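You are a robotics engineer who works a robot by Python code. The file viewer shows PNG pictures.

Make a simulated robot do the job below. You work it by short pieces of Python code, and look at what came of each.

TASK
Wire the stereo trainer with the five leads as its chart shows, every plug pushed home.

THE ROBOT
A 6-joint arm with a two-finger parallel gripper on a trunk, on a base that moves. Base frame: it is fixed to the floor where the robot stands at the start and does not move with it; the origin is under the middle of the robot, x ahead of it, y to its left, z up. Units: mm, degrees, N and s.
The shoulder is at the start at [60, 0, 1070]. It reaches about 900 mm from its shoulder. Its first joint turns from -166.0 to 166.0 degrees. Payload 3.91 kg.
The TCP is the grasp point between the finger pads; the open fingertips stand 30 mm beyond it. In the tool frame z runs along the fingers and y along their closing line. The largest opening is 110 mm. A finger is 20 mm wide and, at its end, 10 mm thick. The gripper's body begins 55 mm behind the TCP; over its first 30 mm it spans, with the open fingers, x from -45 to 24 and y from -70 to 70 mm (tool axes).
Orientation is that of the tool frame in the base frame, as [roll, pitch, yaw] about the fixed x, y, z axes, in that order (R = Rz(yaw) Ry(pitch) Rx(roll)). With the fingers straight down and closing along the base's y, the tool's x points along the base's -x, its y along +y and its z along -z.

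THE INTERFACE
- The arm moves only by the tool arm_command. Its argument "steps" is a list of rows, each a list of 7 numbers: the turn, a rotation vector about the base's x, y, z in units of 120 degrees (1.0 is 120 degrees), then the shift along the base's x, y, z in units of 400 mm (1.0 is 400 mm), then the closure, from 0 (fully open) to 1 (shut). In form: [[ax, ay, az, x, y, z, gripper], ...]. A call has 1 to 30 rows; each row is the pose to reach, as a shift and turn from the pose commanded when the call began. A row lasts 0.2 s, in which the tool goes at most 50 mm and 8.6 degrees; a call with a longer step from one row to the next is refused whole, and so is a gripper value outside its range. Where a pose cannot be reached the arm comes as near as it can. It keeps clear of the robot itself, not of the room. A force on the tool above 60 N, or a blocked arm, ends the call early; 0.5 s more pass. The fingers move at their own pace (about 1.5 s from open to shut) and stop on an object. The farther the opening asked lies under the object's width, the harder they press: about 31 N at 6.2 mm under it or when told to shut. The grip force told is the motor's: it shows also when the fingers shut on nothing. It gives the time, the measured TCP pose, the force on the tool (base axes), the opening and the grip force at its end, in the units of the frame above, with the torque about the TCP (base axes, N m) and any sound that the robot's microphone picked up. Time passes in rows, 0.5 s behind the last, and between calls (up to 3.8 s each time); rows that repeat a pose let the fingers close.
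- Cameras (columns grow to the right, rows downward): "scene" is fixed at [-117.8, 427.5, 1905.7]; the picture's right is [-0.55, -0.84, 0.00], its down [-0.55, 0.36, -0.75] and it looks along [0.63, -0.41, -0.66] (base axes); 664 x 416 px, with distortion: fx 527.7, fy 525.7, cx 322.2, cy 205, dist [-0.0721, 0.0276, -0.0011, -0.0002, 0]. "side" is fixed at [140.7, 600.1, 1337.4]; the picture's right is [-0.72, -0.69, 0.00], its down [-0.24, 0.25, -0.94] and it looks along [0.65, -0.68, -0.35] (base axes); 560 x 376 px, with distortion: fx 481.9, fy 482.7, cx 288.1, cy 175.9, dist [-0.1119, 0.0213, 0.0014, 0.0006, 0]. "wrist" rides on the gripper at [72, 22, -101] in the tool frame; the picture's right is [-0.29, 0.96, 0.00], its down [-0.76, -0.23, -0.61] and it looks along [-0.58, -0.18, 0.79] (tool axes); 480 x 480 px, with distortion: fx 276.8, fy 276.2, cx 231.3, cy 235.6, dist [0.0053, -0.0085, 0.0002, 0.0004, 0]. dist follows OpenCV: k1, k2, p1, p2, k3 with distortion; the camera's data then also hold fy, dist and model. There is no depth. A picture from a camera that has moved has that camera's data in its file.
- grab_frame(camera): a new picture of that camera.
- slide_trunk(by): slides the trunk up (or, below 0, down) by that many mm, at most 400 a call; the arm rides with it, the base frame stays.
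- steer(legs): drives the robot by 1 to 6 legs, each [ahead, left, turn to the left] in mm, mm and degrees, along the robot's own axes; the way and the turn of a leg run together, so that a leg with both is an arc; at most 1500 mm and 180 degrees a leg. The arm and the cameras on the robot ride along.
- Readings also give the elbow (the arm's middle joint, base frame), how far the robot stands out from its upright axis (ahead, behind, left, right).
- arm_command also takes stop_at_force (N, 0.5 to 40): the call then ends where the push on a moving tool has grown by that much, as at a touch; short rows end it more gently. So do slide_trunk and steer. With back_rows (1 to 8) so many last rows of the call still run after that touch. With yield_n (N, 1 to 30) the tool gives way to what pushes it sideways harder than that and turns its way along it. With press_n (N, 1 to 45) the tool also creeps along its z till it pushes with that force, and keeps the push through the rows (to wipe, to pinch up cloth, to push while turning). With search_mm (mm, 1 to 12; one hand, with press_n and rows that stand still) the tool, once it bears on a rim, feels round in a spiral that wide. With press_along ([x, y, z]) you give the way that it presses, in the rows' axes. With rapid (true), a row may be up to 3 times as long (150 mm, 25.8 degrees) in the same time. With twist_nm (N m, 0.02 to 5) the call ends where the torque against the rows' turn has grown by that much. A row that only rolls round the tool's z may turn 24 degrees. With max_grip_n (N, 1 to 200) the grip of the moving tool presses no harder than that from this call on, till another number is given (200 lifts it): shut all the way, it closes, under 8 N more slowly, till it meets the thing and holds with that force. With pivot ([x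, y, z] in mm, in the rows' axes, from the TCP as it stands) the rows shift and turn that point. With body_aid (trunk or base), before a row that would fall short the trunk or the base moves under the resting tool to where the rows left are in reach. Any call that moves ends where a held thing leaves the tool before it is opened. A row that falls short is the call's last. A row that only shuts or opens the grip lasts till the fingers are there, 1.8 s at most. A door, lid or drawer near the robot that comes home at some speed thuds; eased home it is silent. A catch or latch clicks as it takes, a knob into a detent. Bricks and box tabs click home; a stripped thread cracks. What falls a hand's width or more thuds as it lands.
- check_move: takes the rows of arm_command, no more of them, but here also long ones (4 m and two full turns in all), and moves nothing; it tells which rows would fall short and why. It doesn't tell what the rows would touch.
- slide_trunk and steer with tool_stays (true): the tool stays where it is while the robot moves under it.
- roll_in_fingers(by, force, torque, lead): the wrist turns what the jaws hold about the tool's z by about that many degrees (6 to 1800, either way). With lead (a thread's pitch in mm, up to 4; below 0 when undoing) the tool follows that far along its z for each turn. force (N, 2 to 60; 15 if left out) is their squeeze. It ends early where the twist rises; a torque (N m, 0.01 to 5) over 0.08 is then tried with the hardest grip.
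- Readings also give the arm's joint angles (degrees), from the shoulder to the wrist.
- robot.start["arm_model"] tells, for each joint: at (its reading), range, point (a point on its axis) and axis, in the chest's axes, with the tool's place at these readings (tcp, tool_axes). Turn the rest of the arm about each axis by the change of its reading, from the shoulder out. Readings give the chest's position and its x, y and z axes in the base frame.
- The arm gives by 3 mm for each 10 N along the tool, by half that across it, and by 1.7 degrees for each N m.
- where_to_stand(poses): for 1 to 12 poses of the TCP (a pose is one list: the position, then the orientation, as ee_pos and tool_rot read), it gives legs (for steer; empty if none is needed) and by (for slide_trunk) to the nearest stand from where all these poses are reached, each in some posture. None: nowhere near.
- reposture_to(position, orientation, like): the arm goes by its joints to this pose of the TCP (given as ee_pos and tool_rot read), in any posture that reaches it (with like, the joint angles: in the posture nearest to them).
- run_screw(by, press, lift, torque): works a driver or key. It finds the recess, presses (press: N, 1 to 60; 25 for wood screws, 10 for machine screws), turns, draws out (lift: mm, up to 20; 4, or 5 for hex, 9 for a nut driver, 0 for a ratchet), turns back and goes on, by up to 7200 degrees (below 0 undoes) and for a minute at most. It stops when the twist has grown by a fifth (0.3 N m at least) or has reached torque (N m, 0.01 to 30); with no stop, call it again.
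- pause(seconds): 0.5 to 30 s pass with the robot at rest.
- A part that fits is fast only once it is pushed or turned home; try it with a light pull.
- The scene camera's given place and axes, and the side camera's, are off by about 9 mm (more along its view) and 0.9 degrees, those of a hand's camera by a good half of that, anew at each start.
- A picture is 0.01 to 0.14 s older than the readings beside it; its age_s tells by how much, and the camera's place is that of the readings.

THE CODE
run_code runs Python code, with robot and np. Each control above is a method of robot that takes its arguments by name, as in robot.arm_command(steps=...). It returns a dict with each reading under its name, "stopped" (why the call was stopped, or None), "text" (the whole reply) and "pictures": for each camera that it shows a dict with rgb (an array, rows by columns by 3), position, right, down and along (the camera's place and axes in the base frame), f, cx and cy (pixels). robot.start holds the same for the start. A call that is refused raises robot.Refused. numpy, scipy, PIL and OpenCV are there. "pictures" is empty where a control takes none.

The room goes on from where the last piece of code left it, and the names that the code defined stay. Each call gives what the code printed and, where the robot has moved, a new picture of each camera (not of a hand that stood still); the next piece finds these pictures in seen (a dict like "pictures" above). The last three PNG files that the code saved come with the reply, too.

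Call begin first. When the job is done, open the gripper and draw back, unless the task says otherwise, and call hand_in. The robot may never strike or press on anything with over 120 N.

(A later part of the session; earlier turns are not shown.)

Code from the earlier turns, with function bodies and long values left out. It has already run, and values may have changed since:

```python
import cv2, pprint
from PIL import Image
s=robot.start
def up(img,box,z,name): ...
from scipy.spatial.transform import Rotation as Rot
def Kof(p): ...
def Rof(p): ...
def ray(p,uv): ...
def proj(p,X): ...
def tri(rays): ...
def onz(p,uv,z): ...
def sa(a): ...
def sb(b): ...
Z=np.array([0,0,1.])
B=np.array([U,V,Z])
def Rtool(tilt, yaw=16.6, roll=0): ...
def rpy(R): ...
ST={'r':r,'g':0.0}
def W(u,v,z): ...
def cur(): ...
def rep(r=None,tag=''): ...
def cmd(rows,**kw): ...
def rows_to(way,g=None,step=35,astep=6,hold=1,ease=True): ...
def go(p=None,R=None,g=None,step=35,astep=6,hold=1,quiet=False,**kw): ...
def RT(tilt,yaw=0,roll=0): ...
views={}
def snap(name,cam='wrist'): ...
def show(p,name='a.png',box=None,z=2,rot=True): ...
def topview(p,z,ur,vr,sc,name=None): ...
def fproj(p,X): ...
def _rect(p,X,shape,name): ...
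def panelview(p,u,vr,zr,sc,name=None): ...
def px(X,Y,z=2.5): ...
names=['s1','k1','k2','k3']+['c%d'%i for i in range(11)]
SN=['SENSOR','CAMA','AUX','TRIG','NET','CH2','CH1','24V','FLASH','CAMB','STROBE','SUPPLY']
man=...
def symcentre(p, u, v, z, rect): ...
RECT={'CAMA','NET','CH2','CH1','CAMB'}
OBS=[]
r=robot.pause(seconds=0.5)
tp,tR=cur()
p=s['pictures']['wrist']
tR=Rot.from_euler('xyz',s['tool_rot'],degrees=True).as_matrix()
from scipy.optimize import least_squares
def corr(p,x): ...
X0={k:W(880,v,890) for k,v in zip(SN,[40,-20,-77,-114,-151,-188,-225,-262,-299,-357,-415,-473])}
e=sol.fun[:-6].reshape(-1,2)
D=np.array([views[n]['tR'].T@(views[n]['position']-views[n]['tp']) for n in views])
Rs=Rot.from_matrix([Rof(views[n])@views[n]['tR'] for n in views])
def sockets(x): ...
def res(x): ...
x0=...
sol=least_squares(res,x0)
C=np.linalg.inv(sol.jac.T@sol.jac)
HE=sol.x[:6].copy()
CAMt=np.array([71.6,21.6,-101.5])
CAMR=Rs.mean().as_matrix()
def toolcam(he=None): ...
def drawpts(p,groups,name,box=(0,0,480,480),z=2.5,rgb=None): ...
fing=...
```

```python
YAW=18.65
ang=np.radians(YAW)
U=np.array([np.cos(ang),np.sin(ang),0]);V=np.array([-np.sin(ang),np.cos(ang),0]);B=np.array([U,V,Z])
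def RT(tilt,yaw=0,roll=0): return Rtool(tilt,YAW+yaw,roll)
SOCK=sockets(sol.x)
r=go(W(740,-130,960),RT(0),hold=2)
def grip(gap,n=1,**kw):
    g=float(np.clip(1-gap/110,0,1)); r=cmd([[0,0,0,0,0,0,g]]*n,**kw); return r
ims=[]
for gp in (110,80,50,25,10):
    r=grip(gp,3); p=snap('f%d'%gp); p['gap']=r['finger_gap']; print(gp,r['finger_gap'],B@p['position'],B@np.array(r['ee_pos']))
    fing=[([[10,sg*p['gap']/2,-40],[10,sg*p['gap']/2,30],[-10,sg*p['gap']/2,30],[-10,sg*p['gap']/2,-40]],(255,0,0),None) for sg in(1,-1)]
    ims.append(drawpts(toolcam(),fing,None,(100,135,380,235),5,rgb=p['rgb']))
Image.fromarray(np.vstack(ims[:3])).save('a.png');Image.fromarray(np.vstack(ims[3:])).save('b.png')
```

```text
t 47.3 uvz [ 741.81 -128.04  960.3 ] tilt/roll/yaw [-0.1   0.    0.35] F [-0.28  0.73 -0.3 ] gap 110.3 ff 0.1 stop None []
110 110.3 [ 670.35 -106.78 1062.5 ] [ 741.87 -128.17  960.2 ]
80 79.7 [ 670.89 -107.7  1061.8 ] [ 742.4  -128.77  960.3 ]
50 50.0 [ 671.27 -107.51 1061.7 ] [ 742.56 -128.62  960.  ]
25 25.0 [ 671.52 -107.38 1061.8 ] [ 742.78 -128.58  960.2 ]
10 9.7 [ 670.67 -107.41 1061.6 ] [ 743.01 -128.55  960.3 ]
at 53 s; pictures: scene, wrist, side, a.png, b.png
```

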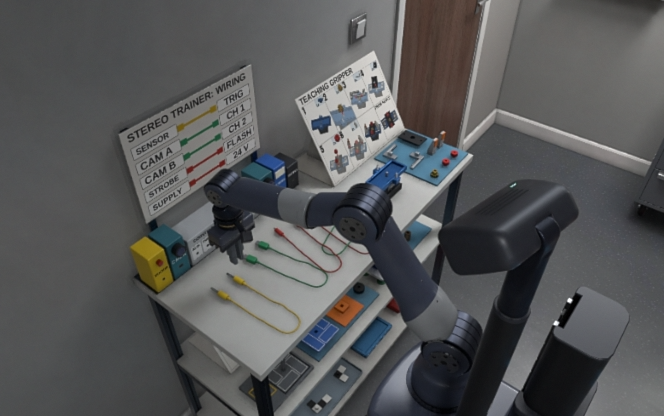

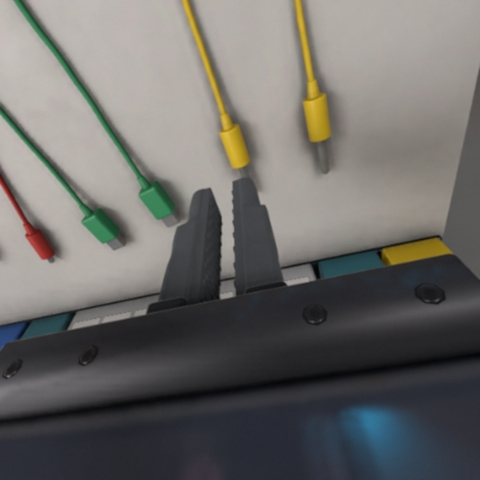

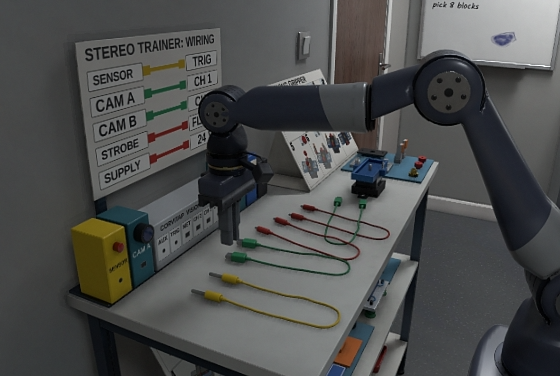

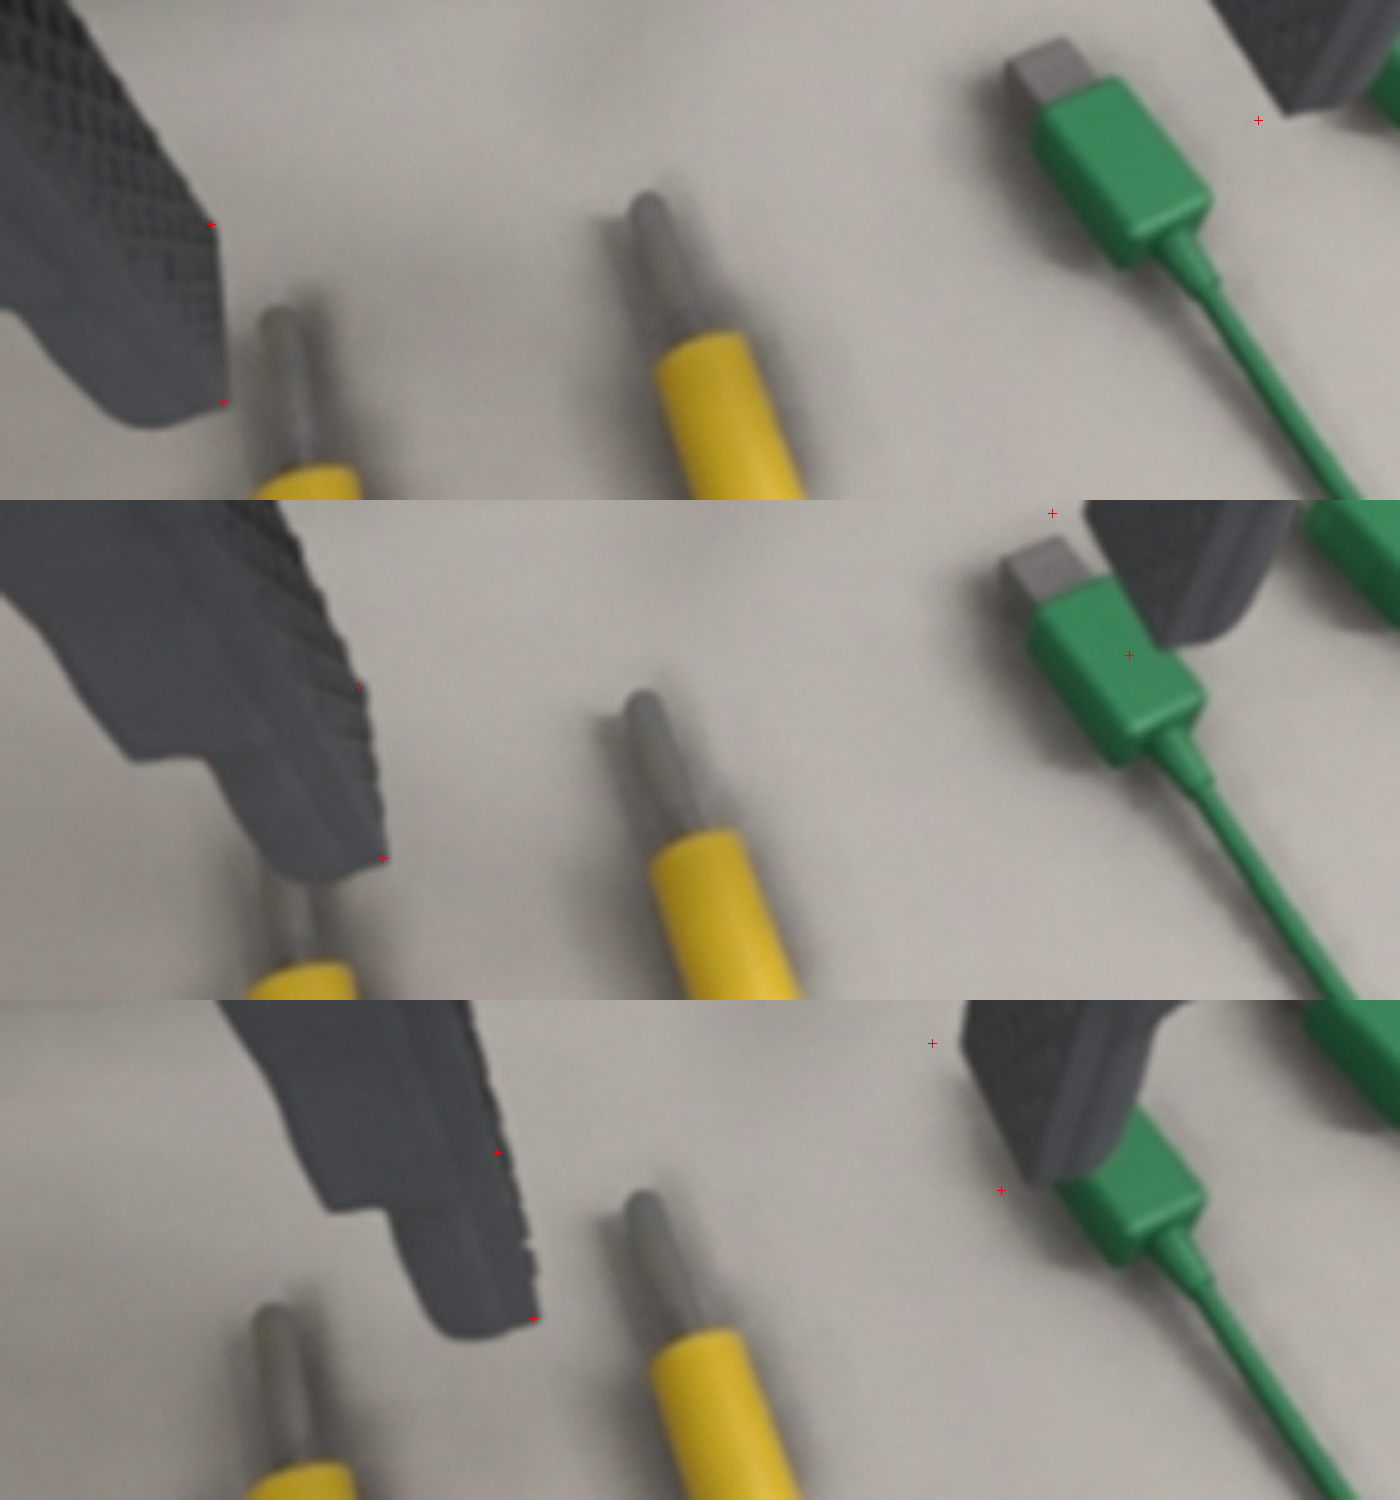

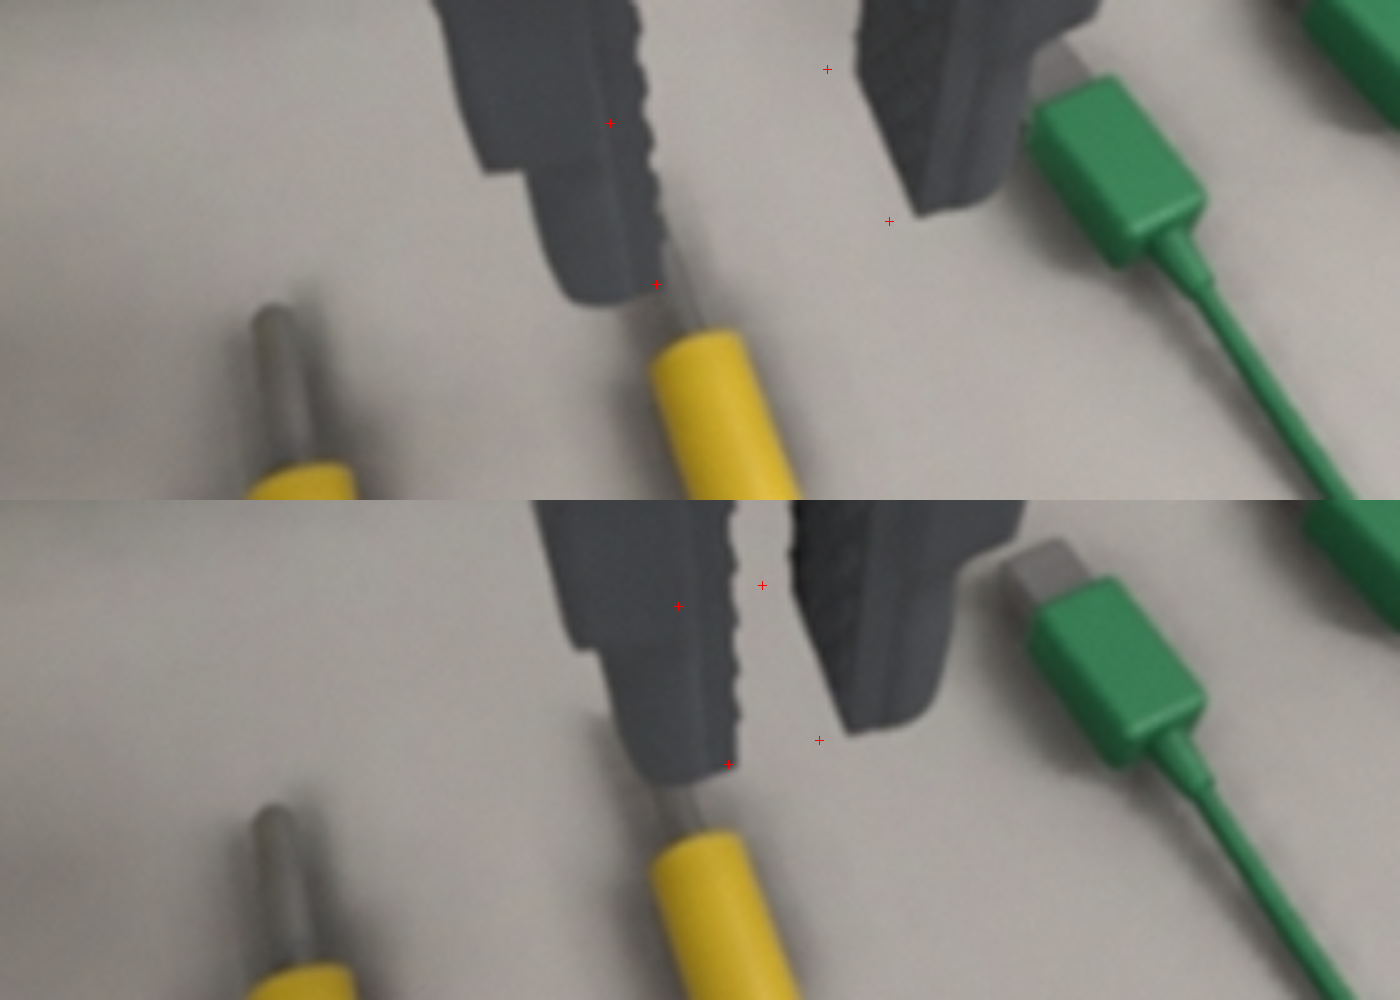

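```python
def cpx(X,Y,box,z): return np.array([box[0]+((box[2]-box[0])*z-1-X+.5)/z-.5, box[1]+((box[3]-box[1])*z-1-Y+.5)/z-.5])
bx=(100,135,380,235)
FO=[('f110',1,10,(229,404)),('f80',1,10,(389,361)),('f50',1,10,(540,320)),('f25',1,10,(664,287)),('f10',1,10,(737,267)),
('f110',-1,10,(1288,116)),('f80',-1,10,(1160,150)),('f50',-1,10,(1032,186)),('f25',-1,10,(919,218)),('f10',-1,10,(849,236)),
('f80',-1,-10,(1083,12)),('f50',-1,-10,(961,45)),('f25',-1,-10,(855,70)),('f110',1,-10,(217,226))]
res1=res
def res2(x):
    c=toolcam(x[:6])
    f=[(fproj(c,np.array([[xx*x[-2]/10,sg*(views[n]['gap']/2+x[-1]),30]]))[0]-cpx(*q,bx,5))/.5 for n,sg,xx,q in FO]
    return np.concatenate([res1(x[:-2])]+f)
sol2=least_squares(res2,np.concatenate([sol.x,[10,1]])); print(sol2.x[:21],sol2.x[-2:],sol2.fun[-28:]*.5, sol2.cost,sol.cost)
HE=sol2.x[:6].copy(); x=sol2.x
YAW=x[6];ang=np.radians(YAW)
U=np.array([np.cos(ang),np.sin(ang),0]);V=np.array([-np.sin(ang),np.cos(ang),0]);B=np.array([U,V,Z])
SOCK=sockets(x); TC=toolcam(); print(TC['position'])
CV={n:corr(corr(views[n],x[21+6*i:27+6*i]),HE) for i,n in enumerate(names)}
for n in views:
    if n not in CV: CV[n]=corr(views[n],HE)
for k in SN: print(k,B@SOCK[k])
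# plug points
pp={'y1tip':{'k1':(659,897),'s4':(138,795)},'y2tip':{'k1':(856,822),'k2':(193,1040),'c7':(574,1045)},
'r1tip':{'k2':(940,742),'k3':(346,922),'s1':(376,739),'c9':(757,870),'s4':(771,574)},'r2tip':{'k2':(1144,711),'k3':(578,887),'s1':(526,724),'c9':(1034,832),'s3':(137,777)},
'r3tip':{'k3':(742,903),'s1':(626,740),'s3':(241,801),'s4':(1110,557)},'r4tip':{'k3':(960,841),'s1':(763,708),'s3':(410,763)}}
for k,d in pp.items():
    X,e=tri([ray(CV[n],px(*q)) for n,q in d.items()]); print(k,B@X,e)
```

```text
[   0.82   -2.35    2.97    0.26   -0.79    0.02   18.7   874.21  889.6     9.41  -48.76 -105.9  -142.98 -179.99 -217.02 -254.07 -291.11 -328.16 -385.12
 -443.29 -501.29] [9.75 1.18] [ 0.03 -0.17 -0.2   0.01 -0.13  0.02  0.14  0.1   0.1   0.09  0.09 -0.11  0.12 -0.28  0.24 -0.08 -0.04  0.24 -0.05  0.04  0.33  0.    0.    0.55 -0.34  0.31
  0.06 -0.67] 31.5613482908456 25.902602461637017
[ 71.42  22.4  -97.71]
SENSOR [874.21   9.41 889.6 ]
CAMA [874.21 -48.76 889.6 ]
AUX [ 874.21 -105.9   889.6 ]
TRIG [ 874.21 -142.98  889.6 ]
NET [ 874.21 -179.99  889.6 ]
CH2 [ 874.21 -217.02  889.6 ]
CH1 [ 874.21 -254.07  889.6 ]
24V [ 874.21 -291.11  889.6 ]
FLASH [ 874.21 -328.16  889.6 ]
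CAMB [ 874.21 -385.12  889.6 ]
STROBE [ 874.21 -443.29  889.6 ]
SUPPLY [ 874.21 -501.29  889.6 ]
y1tip [780.05 -61.4  856.11] [0.38, 0.38]
y2tip [ 782.85 -121.38  856.6 ] [0.26, 0.23, 0.08]
r1tip [ 800.35 -328.22  856.15] [0.85, 0.07, 1.1, 0.62, 1.35]
r2tip [ 785.15 -387.6   856.22] [0.55, 0.54, 0.58, 0.6, 1.06]
r3tip [ 739.06 -425.92  890.27] [12.42, 8.09, 11.98, 12.28]
r4tip [ 757.97 -481.86  856.39] [0.57, 0.16, 0.54]
at 53 s; pictures: none, as the robot has not moved
```

```python
def grid(im,ur,vr,sc,step=10):
    im=im.copy()
    for u in range(int(np.ceil(ur[0]/step)*step),int(ur[1]),step):
        y=int(round((ur[1]-u)*sc)); cv2.line(im,(0,y),(12,y),(0,0,255),1); cv2.putText(im,str(u),(14,y+4),0,.4,(0,0,255),1)
    for v in range(int(np.ceil(vr[0]/step)*step),int(vr[1]),step):
        xx=int(round((vr[1]-v)*sc)); cv2.line(im,(xx,0),(xx,12),(0,0,255),1); cv2.putText(im,str(v),(xx-16,25),0,.4,(0,0,255),1)
    return im
def tv(p,z,ur,vr,sc,name=None,step=10):
    im=grid(topview(p,z,ur,vr,sc),ur,vr,sc,step)
    if name: Image.fromarray(im).save(name)
    return im
tv(CV['f50'],856.3,(690,820),(-290,-40),5.5,'a.png')
tv(CV['s1'],856.3,(660,820),(-590,-300),5,'b.png')
tv(CV['s2'],853,(480,820),(-640,-180),3,'c.png',20);
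```

```text
at 53 s; pictures: a.png, b.png, c.png
```

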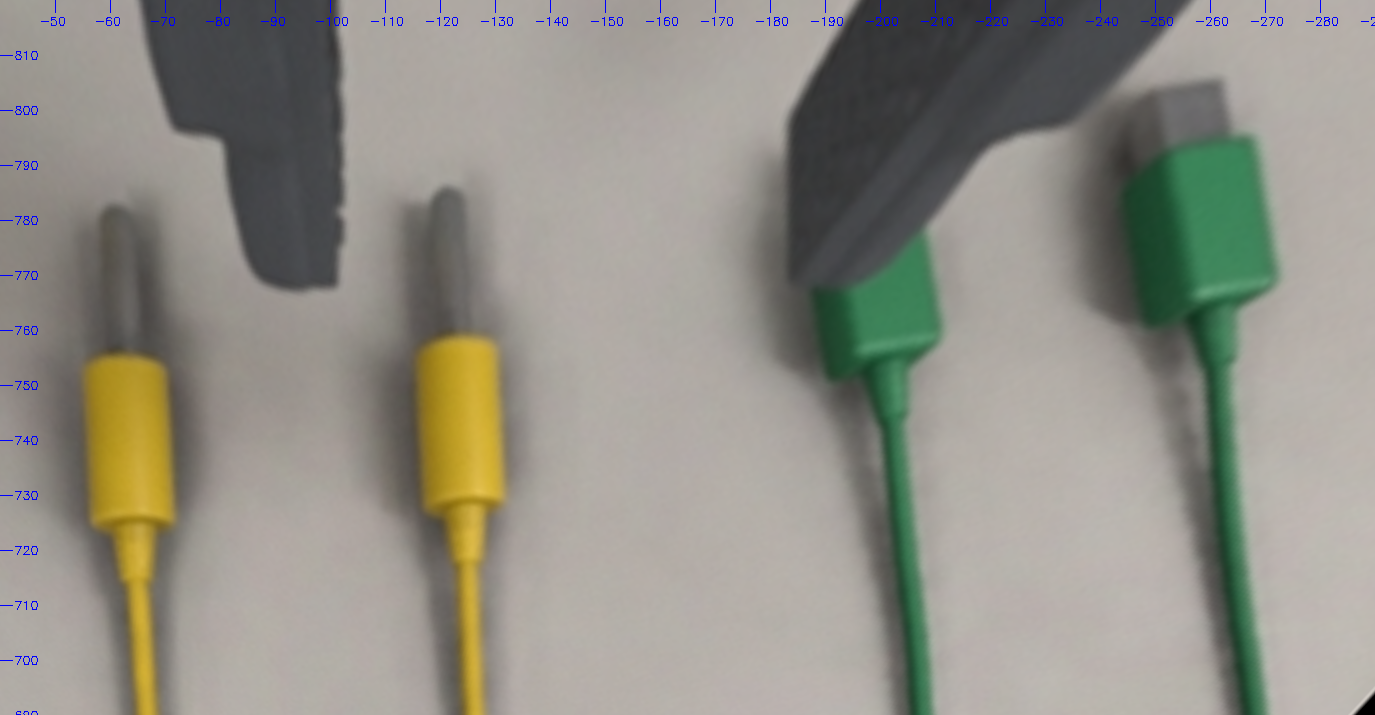

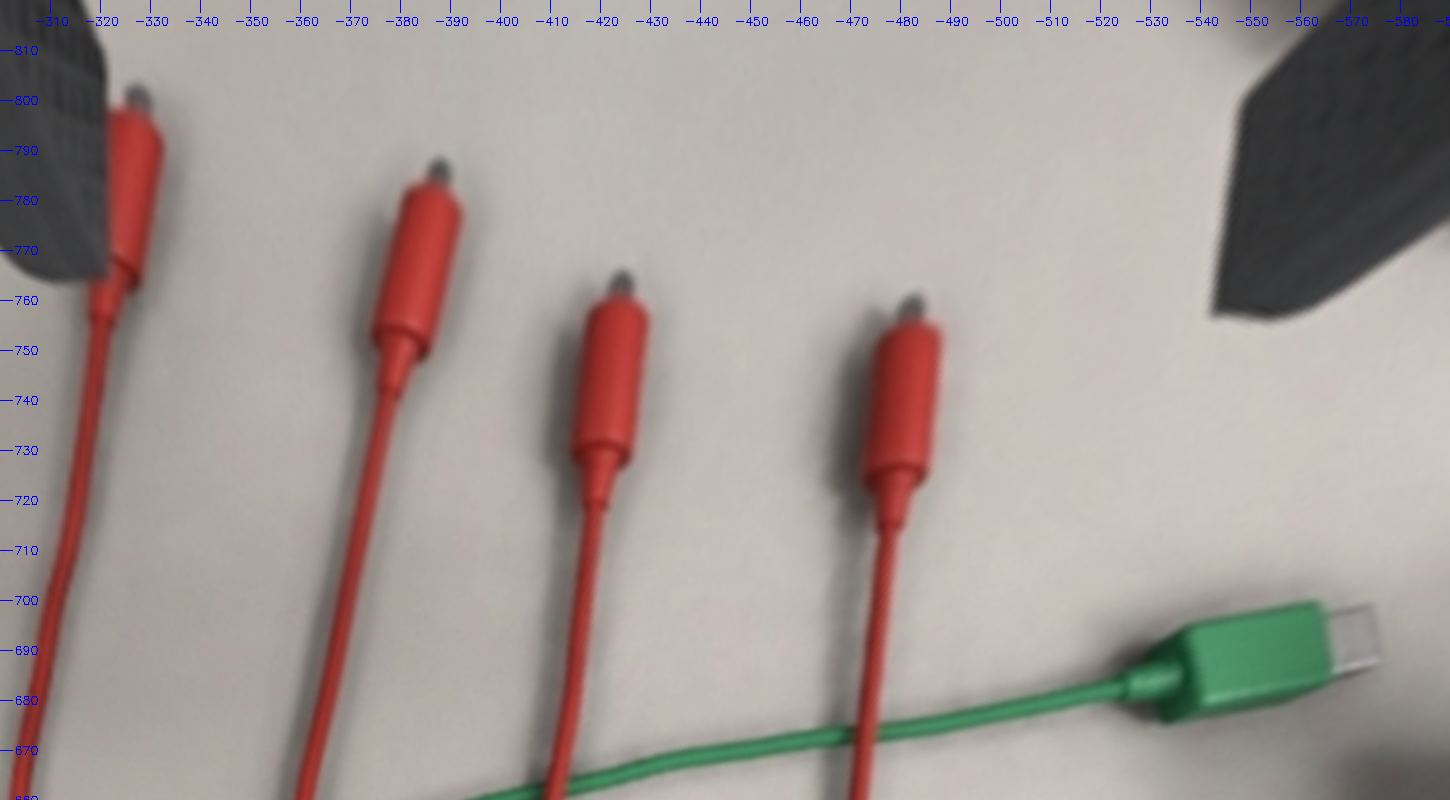

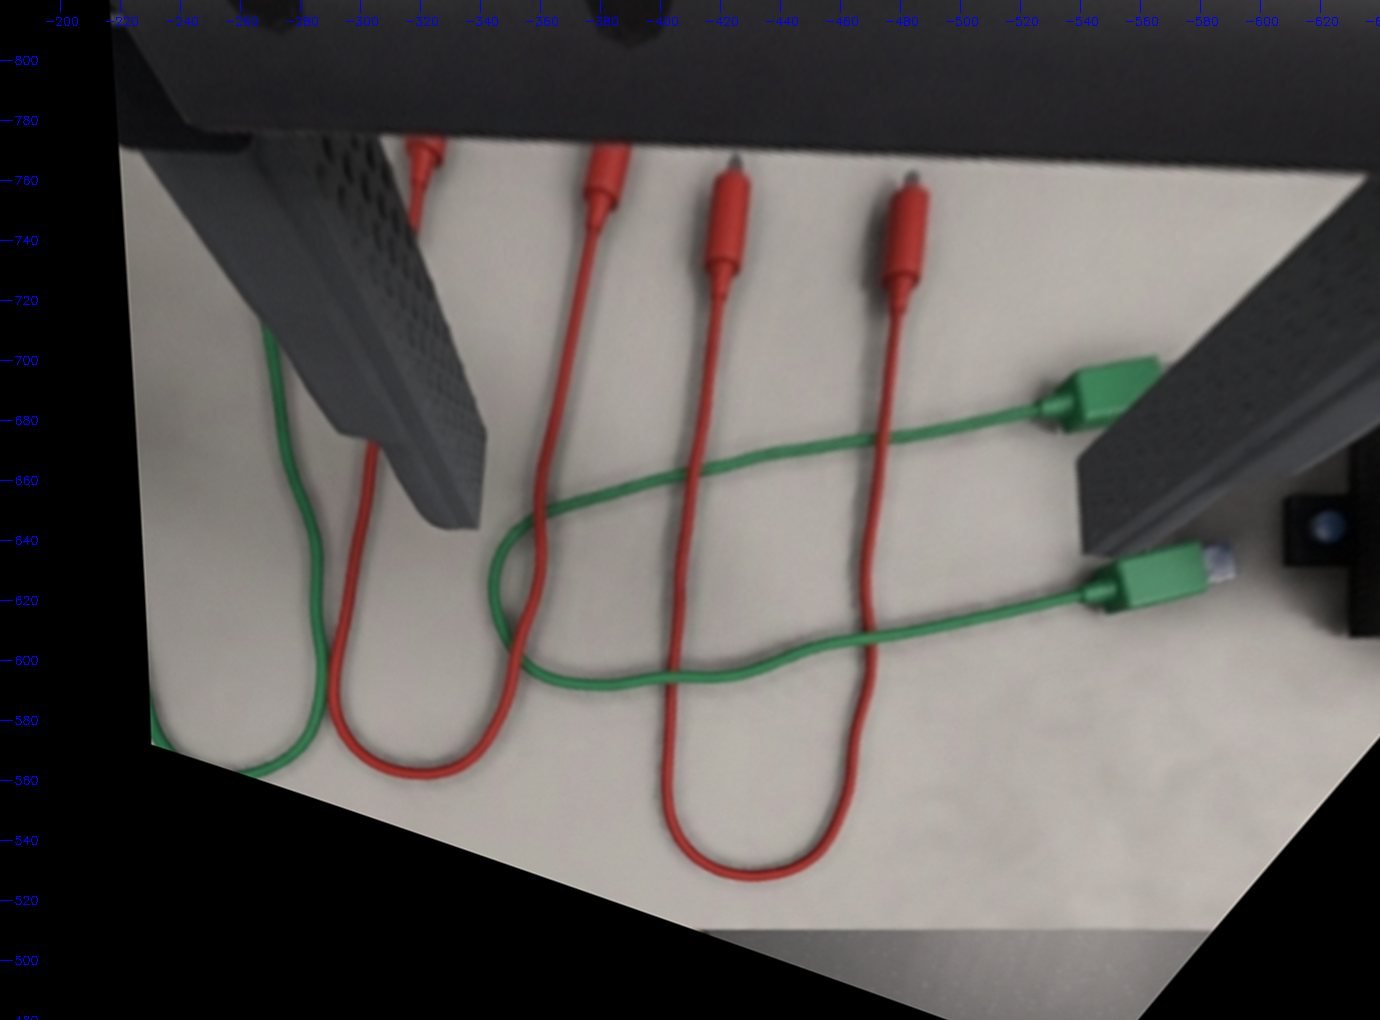

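```python
TH=np.linspace(0,2*np.pi,24,endpoint=False)
def ring(a,r): return np.stack([np.full(24,a),r*np.cos(TH),r*np.sin(TH)],1)
def cyl(a0,a1,r0,r1=None,e=0):
    r1=r0 if r1 is None else r1
    if e: return np.vstack([ring(a0,r0-e),ring(a0+e,r0),ring(a1-e,r1),ring(a1,r1-e)])
    return np.vstack([ring(a0,r0),ring(a1,r1)])
def boxp(a0,a1,w,h,e=0):
    P=[]
    for a,sa_ in((a0,1),(a1,-1)):
        for sy in(1,-1):
            for sz in(1,-1):
                P+=[[a,sy*(w/2-e),sz*(h/2-e)],[a+sa_*e,sy*w/2,sz*(h/2-e)],[a+sa_*e,sy*(w/2-e),sz*h/2]]
    return np.array(P,float)
DIM={'y':dict(L=28,w=14.5,h=14.5,pl=30,pw=6.35,ph=6.35),'r':dict(L=28,w=12,h=12,pl=9.5,pw=5.5,ph=5.5),'g':dict(L=28,w=16,h=13,pl=13,pw=11.7,ph=8)}
def parts(c,d=None):
    d=d or DIM[c];L=d['L']
    body=boxp(-L,0,d['w'],d['h'],.9) if c=='g' else cyl(-L,0,d['w']/2,e=.7)
    pin=boxp(0,d['pl'],d['pw'],d['ph']) if c=='g' else cyl(0,d['pl'],d['pw']/2,e=1.2)
    return body,cyl(-L-11,-L,2.6,3.9),pin
def cmask(rgb,c):
    f=rgb.astype(np.float32);R,G,Bc=f[...,0],f[...,1],f[...,2]
    if c=='y': m=(np.minimum(R,G)-Bc)/(f.max(2)+8); lo,hi=.1,.42
    elif c=='g': m=(G-R)/(f.max(2)+8); lo,hi=.04,.34
    else: m=(R-np.maximum(G,Bc))/(f.max(2)+8); lo,hi=.1,.48
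    return np.clip((m-lo)/(hi-lo),0,1)
def sdist(q,G):
    h=q[cv2.convexHull(q.astype(np.float32),returnPoints=False)[:,0]]
    e=np.roll(h,-1,0)-h;n=np.stack([e[:,1],-e[:,0]],1);l=np.linalg.norm(n,axis=1);k=l>1e-6;n=n[k]/l[k,None];h2=h[k]
    if ((h.mean(0)-h2[0])@n[0])>0:n=-n
    return (G@n.T-(h2*n).sum(1)).max(1)
def ppose(x):  # u,v,z,yaw,pitch(up),roll  -> world origin, R
    return W(*x[:3]),B.T@Rot.from_euler('ZYX',[x[3],-x[4],x[5]],degrees=True).as_matrix()
def sil(p,c,o,R,G,d=None):
    b,rel,_=parts(c,d)
    return np.minimum(sdist(fproj(p,b@R.T+o),G),sdist(fproj(p,rel@R.T+o),G))
def fitplug(ps,c,x0,free=(0,1,3),dims=(),posef=ppose,excl=None,its=(9,4,3)):
    x=np.array(x0,float);d=dict(DIM[c]);M=[cmask(p['rgb'],c) for p in ps]
    yy,xx=np.mgrid[:480,:480];GG=np.stack([xx.ravel(),yy.ravel()],1).astype(float)
    for band in its:
        o,R=posef(x);Gs=[];ms=[]
        for i,(p,m) in enumerate(zip(ps,M)):
            q=fproj(p,np.vstack(parts(c,d)[:2])@R.T+o);lo=q.min(0)-band;hi=q.max(0)+band
            G=GG[(GG>=lo).all(1)&(GG<=hi).all(1)]
            sd=sil(p,c,o,R,G,d);k=np.abs(sd)<band
            end=fproj(p,(o+R@np.array([-d['L']-11,0,0]))[None])[0];ce=fproj(p,(o+R@np.array([-d['L']-5,0,0]))[None])[0]
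            k&=((G-ce)@(end-ce))<(end-ce)@(end-ce)*.3
            if excl is not None: k&=~excl[i][G[:,1].astype(int),G[:,0].astype(int)]
            G=G[k];Gs.append(G);ms.append(m[G[:,1].astype(int),G[:,0].astype(int)])
        def un(y):
            x2=x.copy();x2[list(free)]=y[:len(free)];d2=dict(d);d2.update(zip(dims,y[len(free):]));return x2,d2
        sg=max(.45,band/6)
        def f(y):
            x2,d2=un(y);o,R=posef(x2)
            return np.concatenate([1/(1+np.exp(np.clip(sil(p,c,o,R,G,d2)/sg,-30,30)))-m for p,G,m in zip(ps,Gs,ms)])
        y0=np.concatenate([x[list(free)],[d[k] for k in dims]])
        so=least_squares(lambda y:f(y+y0-100),np.full(len(y0),100.),diff_step=3e-4,loss='soft_l1',f_scale=.3,x_scale=1,max_nfev=30);x,d=un(so.x+y0-100)
    return x,d,np.sqrt(np.mean(so.fun**2))
def hulls(p,c,o,R,d=None): 
    out=[]
    for P in parts(c,d):
        X=P@R.T+o;q=fproj(p,X);out.append(X[cv2.convexHull(q.astype(np.float32),returnPoints=False)[:,0]])
    return out
def overlay(p,c,o,R,name=None,half=45,z=5,d=None,extra=[]):
    ce=fproj(p,(o+R@np.array([-5,0,0]))[None])[0]
    x0=int(np.clip(ce[0]-half,0,480-2*half));y0=int(np.clip(ce[1]-half,0,480-2*half))
    return drawpts(p,[(h,(0,0,255),True) for h in hulls(p,c,o,R,d)]+extra,name,(x0,y0,x0+2*half,y0+2*half),z)
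PL={}
job={'y1':('y',['f50','k1','s4'],[753,-62.5,857,2,0,0]),'y2':('y',['f50','k1','f110'],[756,-123,857,2,0,0]),
'g1':('g',['f10','k2','c7'],[781,-197,857,7,0,0]),'g2':('g',['f50','k2','s1'],[790,-256,857,7,0,0]),'r2':('r',['s1','k3','c9'],[779,-386.5,856,-12,0,0])}
ims=[]
for k,(c,vs,x0) in job.items():
    x,d,e=fitplug([CV[n] for n in vs],c,x0,free=(0,1,2,3,4),dims=('L','w','h') if c=='g' else ('L','w'));PL[k]=x
    print(k,x,{a:round(b,2) for a,b in d.items()},e)
    ims.append(np.vstack([overlay(CV[n],c,*ppose(x),d=d,z=2.8,half=50) for n in vs]))
Image.fromarray(np.hstack(ims)).save('a.png')
```

```text
y1 [753.39 -62.82 855.54   3.12  -0.94   0.  ] {'L': np.float64(29.19), 'w': np.float64(15.54), 'h': 14.5, 'pl': 30, 'pw': 6.35, 'ph': 6.35} 0.10112880120618745
y2 [ 755.33 -122.61  856.87    2.67   -1.37    0.  ] {'L': np.float64(28.54), 'w': np.float64(15.46), 'h': 14.5, 'pl': 30, 'pw': 6.35, 'ph': 6.35} 0.11301263655201932
g1 [ 780.49 -195.78  856.82    9.79   -0.11    0.  ] {'L': np.float64(27.43), 'w': np.float64(16.61), 'h': np.float64(13.62), 'pl': 13, 'pw': 11.7, 'ph': 8} 0.09189870303975871
g2 [ 790.74 -254.96  856.59    9.49   -0.56    0.  ] {'L': np.float64(27.57), 'w': np.float64(16.23), 'h': np.float64(13.94), 'pl': 13, 'pw': 11.7, 'ph': 8} 0.08227870249398395
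r2 [ 779.45 -386.59  855.57  -13.26   -0.79    0.  ] {'L': np.float64(28.67), 'w': np.float64(13.13), 'h': 12, 'pl': 9.5, 'pw': 5.5, 'ph': 5.5} 0.07548148748884917
at 53 s; pictures: a.png
```

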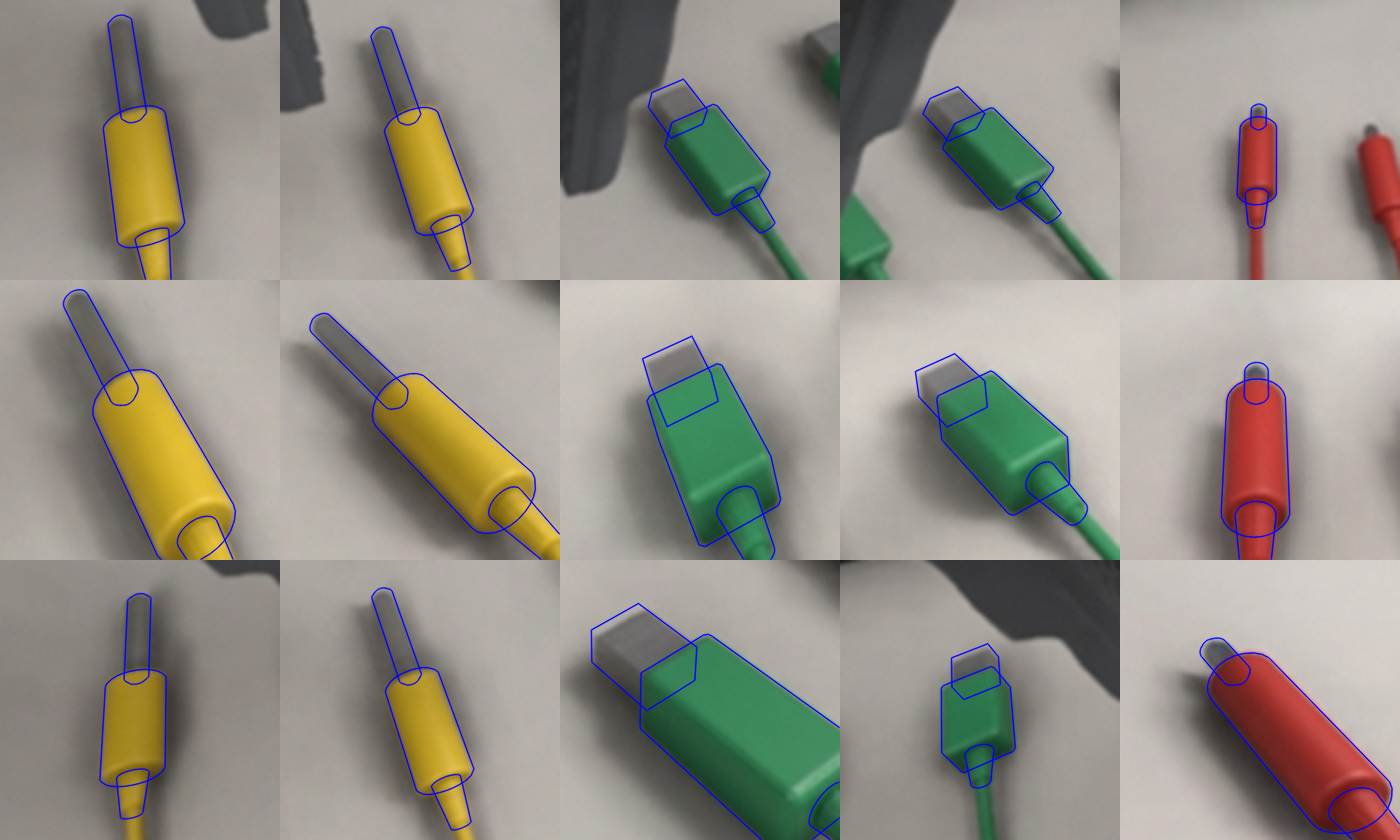

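```python
DIM={'y':dict(L=28,w=14.6,h=14.6,pl=30,pw=6.3,ph=6.3),'r':dict(L=28,w=12.2,h=12.2,pl=9.5,pw=5.5,ph=5.5),'g':dict(L=27,w=15.6,h=13,pl=12.5,pw=11.6,ph=8)}
def sil(p,c,o,R,G,d=None):
    b,rel,_=parts(c,d)
    return np.minimum(sdist(fproj(p,b@R.T+o),G),sdist(fproj(p,rel@R.T+o),G))-.65
def look(name='t'):
    p=snap(name); q=corr(p,HE); CV[name]=q; return q
def toolof(q):
    R=Rof(q).T@Rof(TC); u_,_,vt=np.linalg.svd(R); R=u_@vt
    return q['position']-R@TC['position'],R
def descr(p,R):
    M=B@R@np.diag([-1,1,-1.]); e=Rot.from_matrix(M).as_euler('yxz',degrees=True); return B@p,np.array([-e[0],e[1],e[2]])
def rel(dp,dR=None,g=None,step=35,astep=6,hold=2,quiet=False,**kw):
    p0,R0=cur(); return go(p0+np.array(dp),R0 if dR is None else dR@R0,g,step,astep,hold,quiet,**kw)
def goq(q,p,R,**kw):
    p0,R0=toolof(q); return rel(p-p0,R@R0.T,**kw)
TILT=28;ZT=850.;FWD=27
def graspose(x,dz=0,tilt=None,fwd=None):
    tilt=TILT if tilt is None else tilt; fwd=FWD if fwd is None else fwd
    a=np.radians(x[3]);t=np.radians(tilt)
    return W(x[0]-fwd*np.cos(a),x[1]-fwd*np.sin(a),ZT+30*np.cos(t)+10*np.sin(t)+.7+dz),RT(tilt,x[3])
def G(gap): return float(np.clip(1-gap/110,0,1))
r=go(*graspose(PL['y1'],60),g=G(32))
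r=go(*graspose(PL['y1'],25),hold=3)
q=look('y1a'); print(descr(*toolof(q)))
x,d,e=fitplug([q],'y',PL['y1'],free=(0,1,2,3)); print(x,e)
overlay(q,'y',*ppose(x),'a.png',half=110,z=4.5);
```

```text
t 54.8 uvz [726.57 -68.25 940.7 ] tilt/roll/yaw [27.8   0.35  3.09] F [-0.79 -0.15  0.1 ] gap 32.0 ff 0.1 stop None []
 t 55.7 uvz [726.32 -62.15 908.6 ] tilt/roll/yaw [28.   -0.18  3.01] F [ 0.51 -0.07 -0.2 ] gap 32.0 ff 0.1 stop None []
(array([727.29, -63.45, 907.03]), array([28.03, -0.21,  3.17]))
[752.76 -63.81 856.12   3.48  -0.94   0.  ] 0.0652285493997072
at 56 s; pictures: scene, wrist, side, a.png
```

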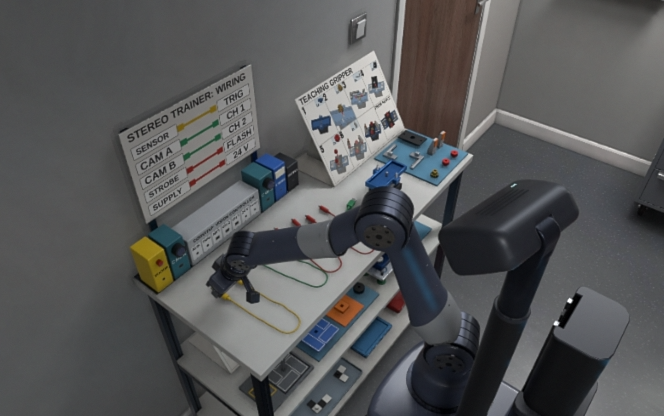

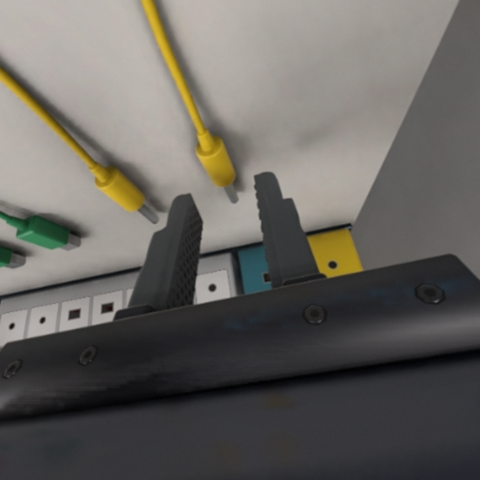

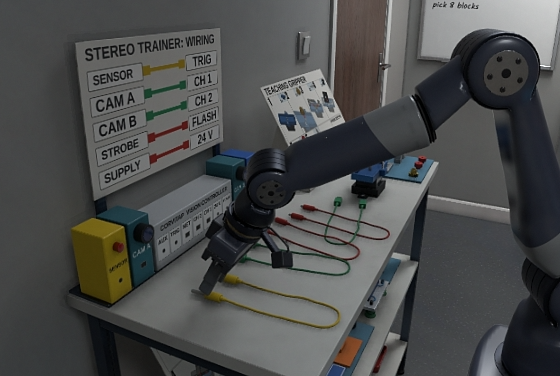

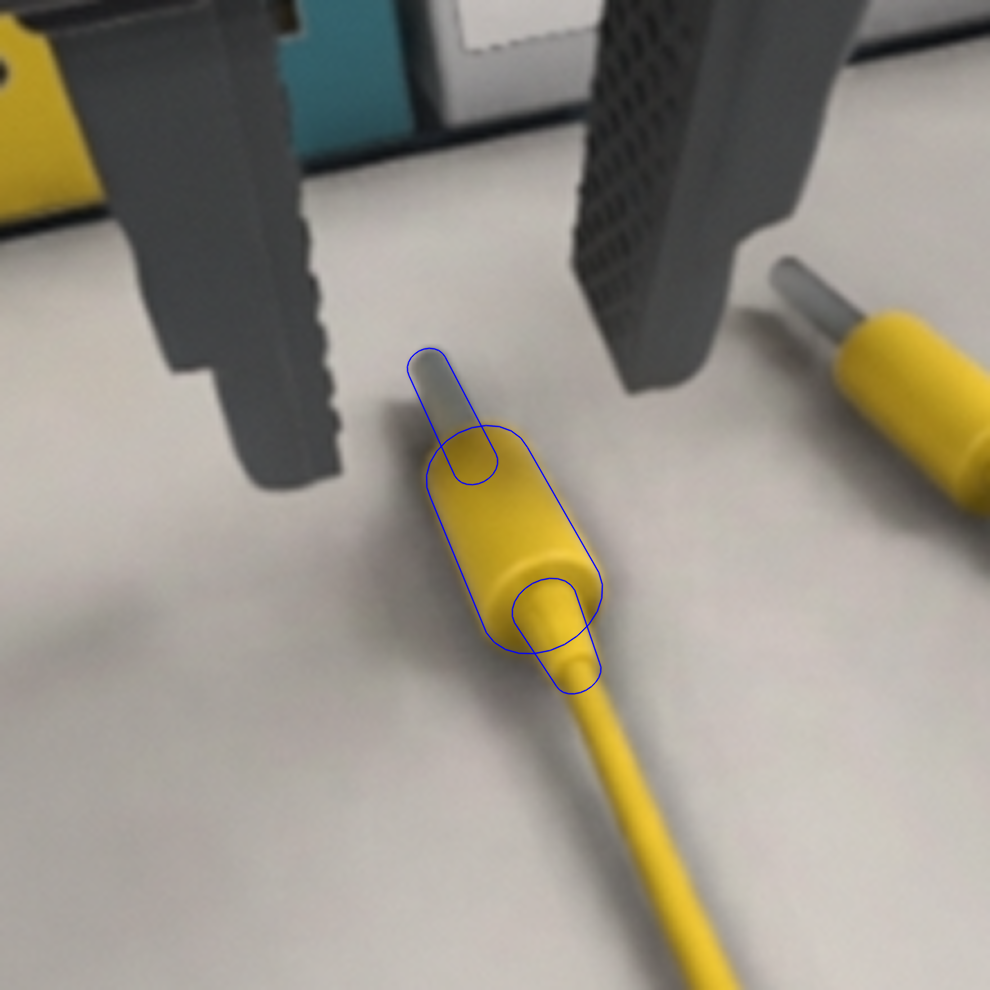

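```python
PL['y1']=x
r=goq(q,*graspose(x,6),hold=3)
q=look('y1b'); print(descr(*toolof(q)))
r=rel([0,0,-10],step=1,hold=0,stop_at_force=2.5)
print(r['text'])
q=look('y1c'); print(descr(*toolof(q)))
x,d,e=fitplug([q],'y',PL['y1'],free=(0,1,2,3)); print(x,e)
overlay(q,'y',*ppose(x),'a.png',half=80,z=6);
```

```text
t 56.6 uvz [723.78 -64.35 889.1 ] tilt/roll/yaw [28.4  -0.09  3.45] F [0.26 0.44 0.8 ] gap 32.0 ff 0.0 stop None []
(array([724.39, -64.25, 888.89]), array([28.41, -0.02,  3.59]))
 t 59.2 uvz [723.84 -64.16 882.  ] tilt/roll/yaw [28.4  -0.09  3.45] F [0.73 0.91 0.5 ] gap 32.0 ff 0.1 stop stopped in row 10: the force on the tool changed by as much as was asked; the commanded pose now lies on the row's line, as far along as the tool got []
time_s: 59.2
ee_pos: [706.2, 171.3, 882.0]
tool_rot: [-179.9, 28.4, -157.8]
force: [0.4, 1.1, 0.5]
torque: [-0.04, 0.0, -0.02]
finger_gap: 32.0
finger_force: 0.1
joint angles: [-23.5, 34.2, 0.0, 84.6, -14.7, 34.8, 28.2]
elbow: [399.7, -45.2, 1247.9]
joints allow a turn about the tool's z of: [140.0, -200.0]
trunk travel left (down, up): [-373.0, 217.0]
robot x, y, heading: [208.8, -181.4, 16.8]
stands out: [605.0, 296.0, 296.0, 296.0]
chest position: [207.3, -181.1, 932.7]
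chest axes: [[0.9573, 0.289, -0.0007], [-0.289, 0.9573, -0.0009], [0.0005, 0.0011, 1.0]]
stopped in row 10: the force on the tool changed by as much as was asked; the commanded pose now lies on the row's line, as far along as the tool got
(array([722.9 , -65.18, 881.88]), array([28.42,  0.1 ,  3.55]))
[749.95 -62.96 858.2    3.86  -0.94   0.  ] 0.15955327952371673
at 59 s; pictures: scene, wrist, side, a.png
```

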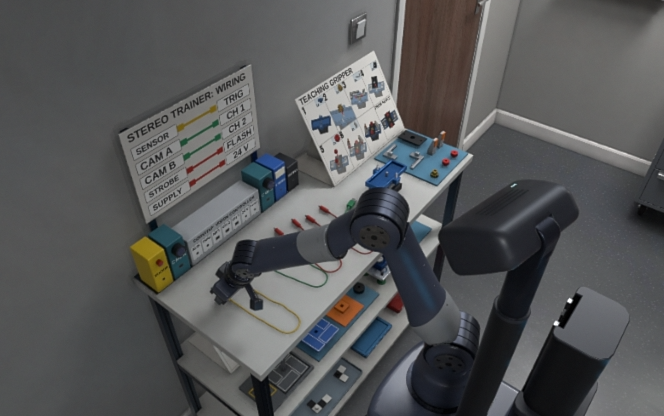

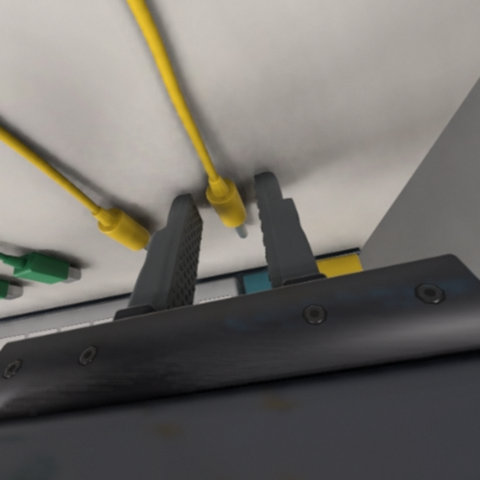

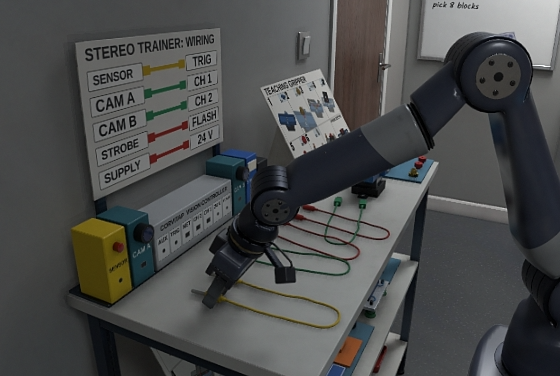

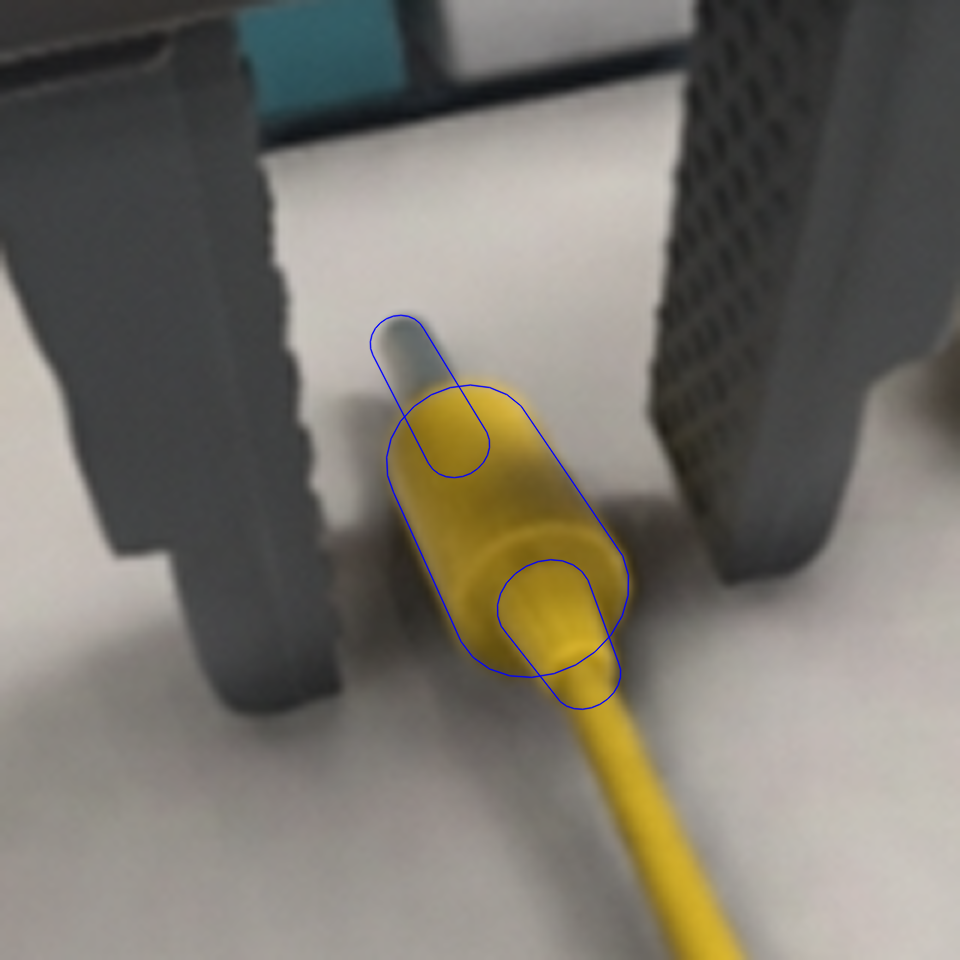

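```python
r=rel(W(2,0.5,0.3),hold=2)
r=grip(0,2); rep()
q0=look('y1d'); print(descr(*toolof(q0)))
r=rel(W(0,0,30),step=10,hold=3)
q=look('y1e'); print(descr(*toolof(q)))
# plug pose in a hand frame: tool frame turned so that fwd/left/up are as at the grasp
HF=(B@RT(TILT)).T   # columns: fwd,left,up in tool axes
def hpose(x): return HF@np.array(x[:3]),HF@Rot.from_euler('ZYX',[x[3],-x[4],x[5]],degrees=True).as_matrix()
def tcam(q): t=dict(TC);t['rgb']=q['rgb'];return t
ims=[]
for qq in (q0,q):
    h,d,e=fitplug([tcam(qq)],'y',[27,0,-24.8,0,0,0],free=(0,2,4),posef=hpose,its=(4,3)); print(h,e)
    ims.append(overlay(tcam(qq),'y',*hpose(h),half=50,z=7))
Image.fromarray(np.hstack(ims)).save('a.png')
```

```text
t 59.8 uvz [725.33 -64.14 881.3 ] tilt/roll/yaw [28.4  -0.09  3.45] F [ 0.79  0.15 -0.2 ] gap 32.0 ff 0.0 stop None []
 t 60.8 uvz [725.2  -63.88 881.5 ] tilt/roll/yaw [28.2  0.   3.5] F [-0.09  0.66  0.2 ] gap 13.1 ff 31.3 stop None []
(array([724.7 , -65.02, 881.96]), array([28.25,  0.04,  3.58]))
 t 62.1 uvz [724.6  -63.15 911.5 ] tilt/roll/yaw [28.2  0.   3.5] F [-0.1  -0.28 -0.2 ] gap 13.1 ff 31.3 stop None []
(array([724.84, -63.25, 912.88]), array([28.37,  0.08,  3.65]))
[ 24.92   0.   -24.87   0.    -2.39   0.  ] 0.36512949358801633
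[ 25.24   0.   -25.32   0.    -3.59   0.  ] 0.3680915856465015
at 62 s; pictures: scene, wrist, side, a.png
```

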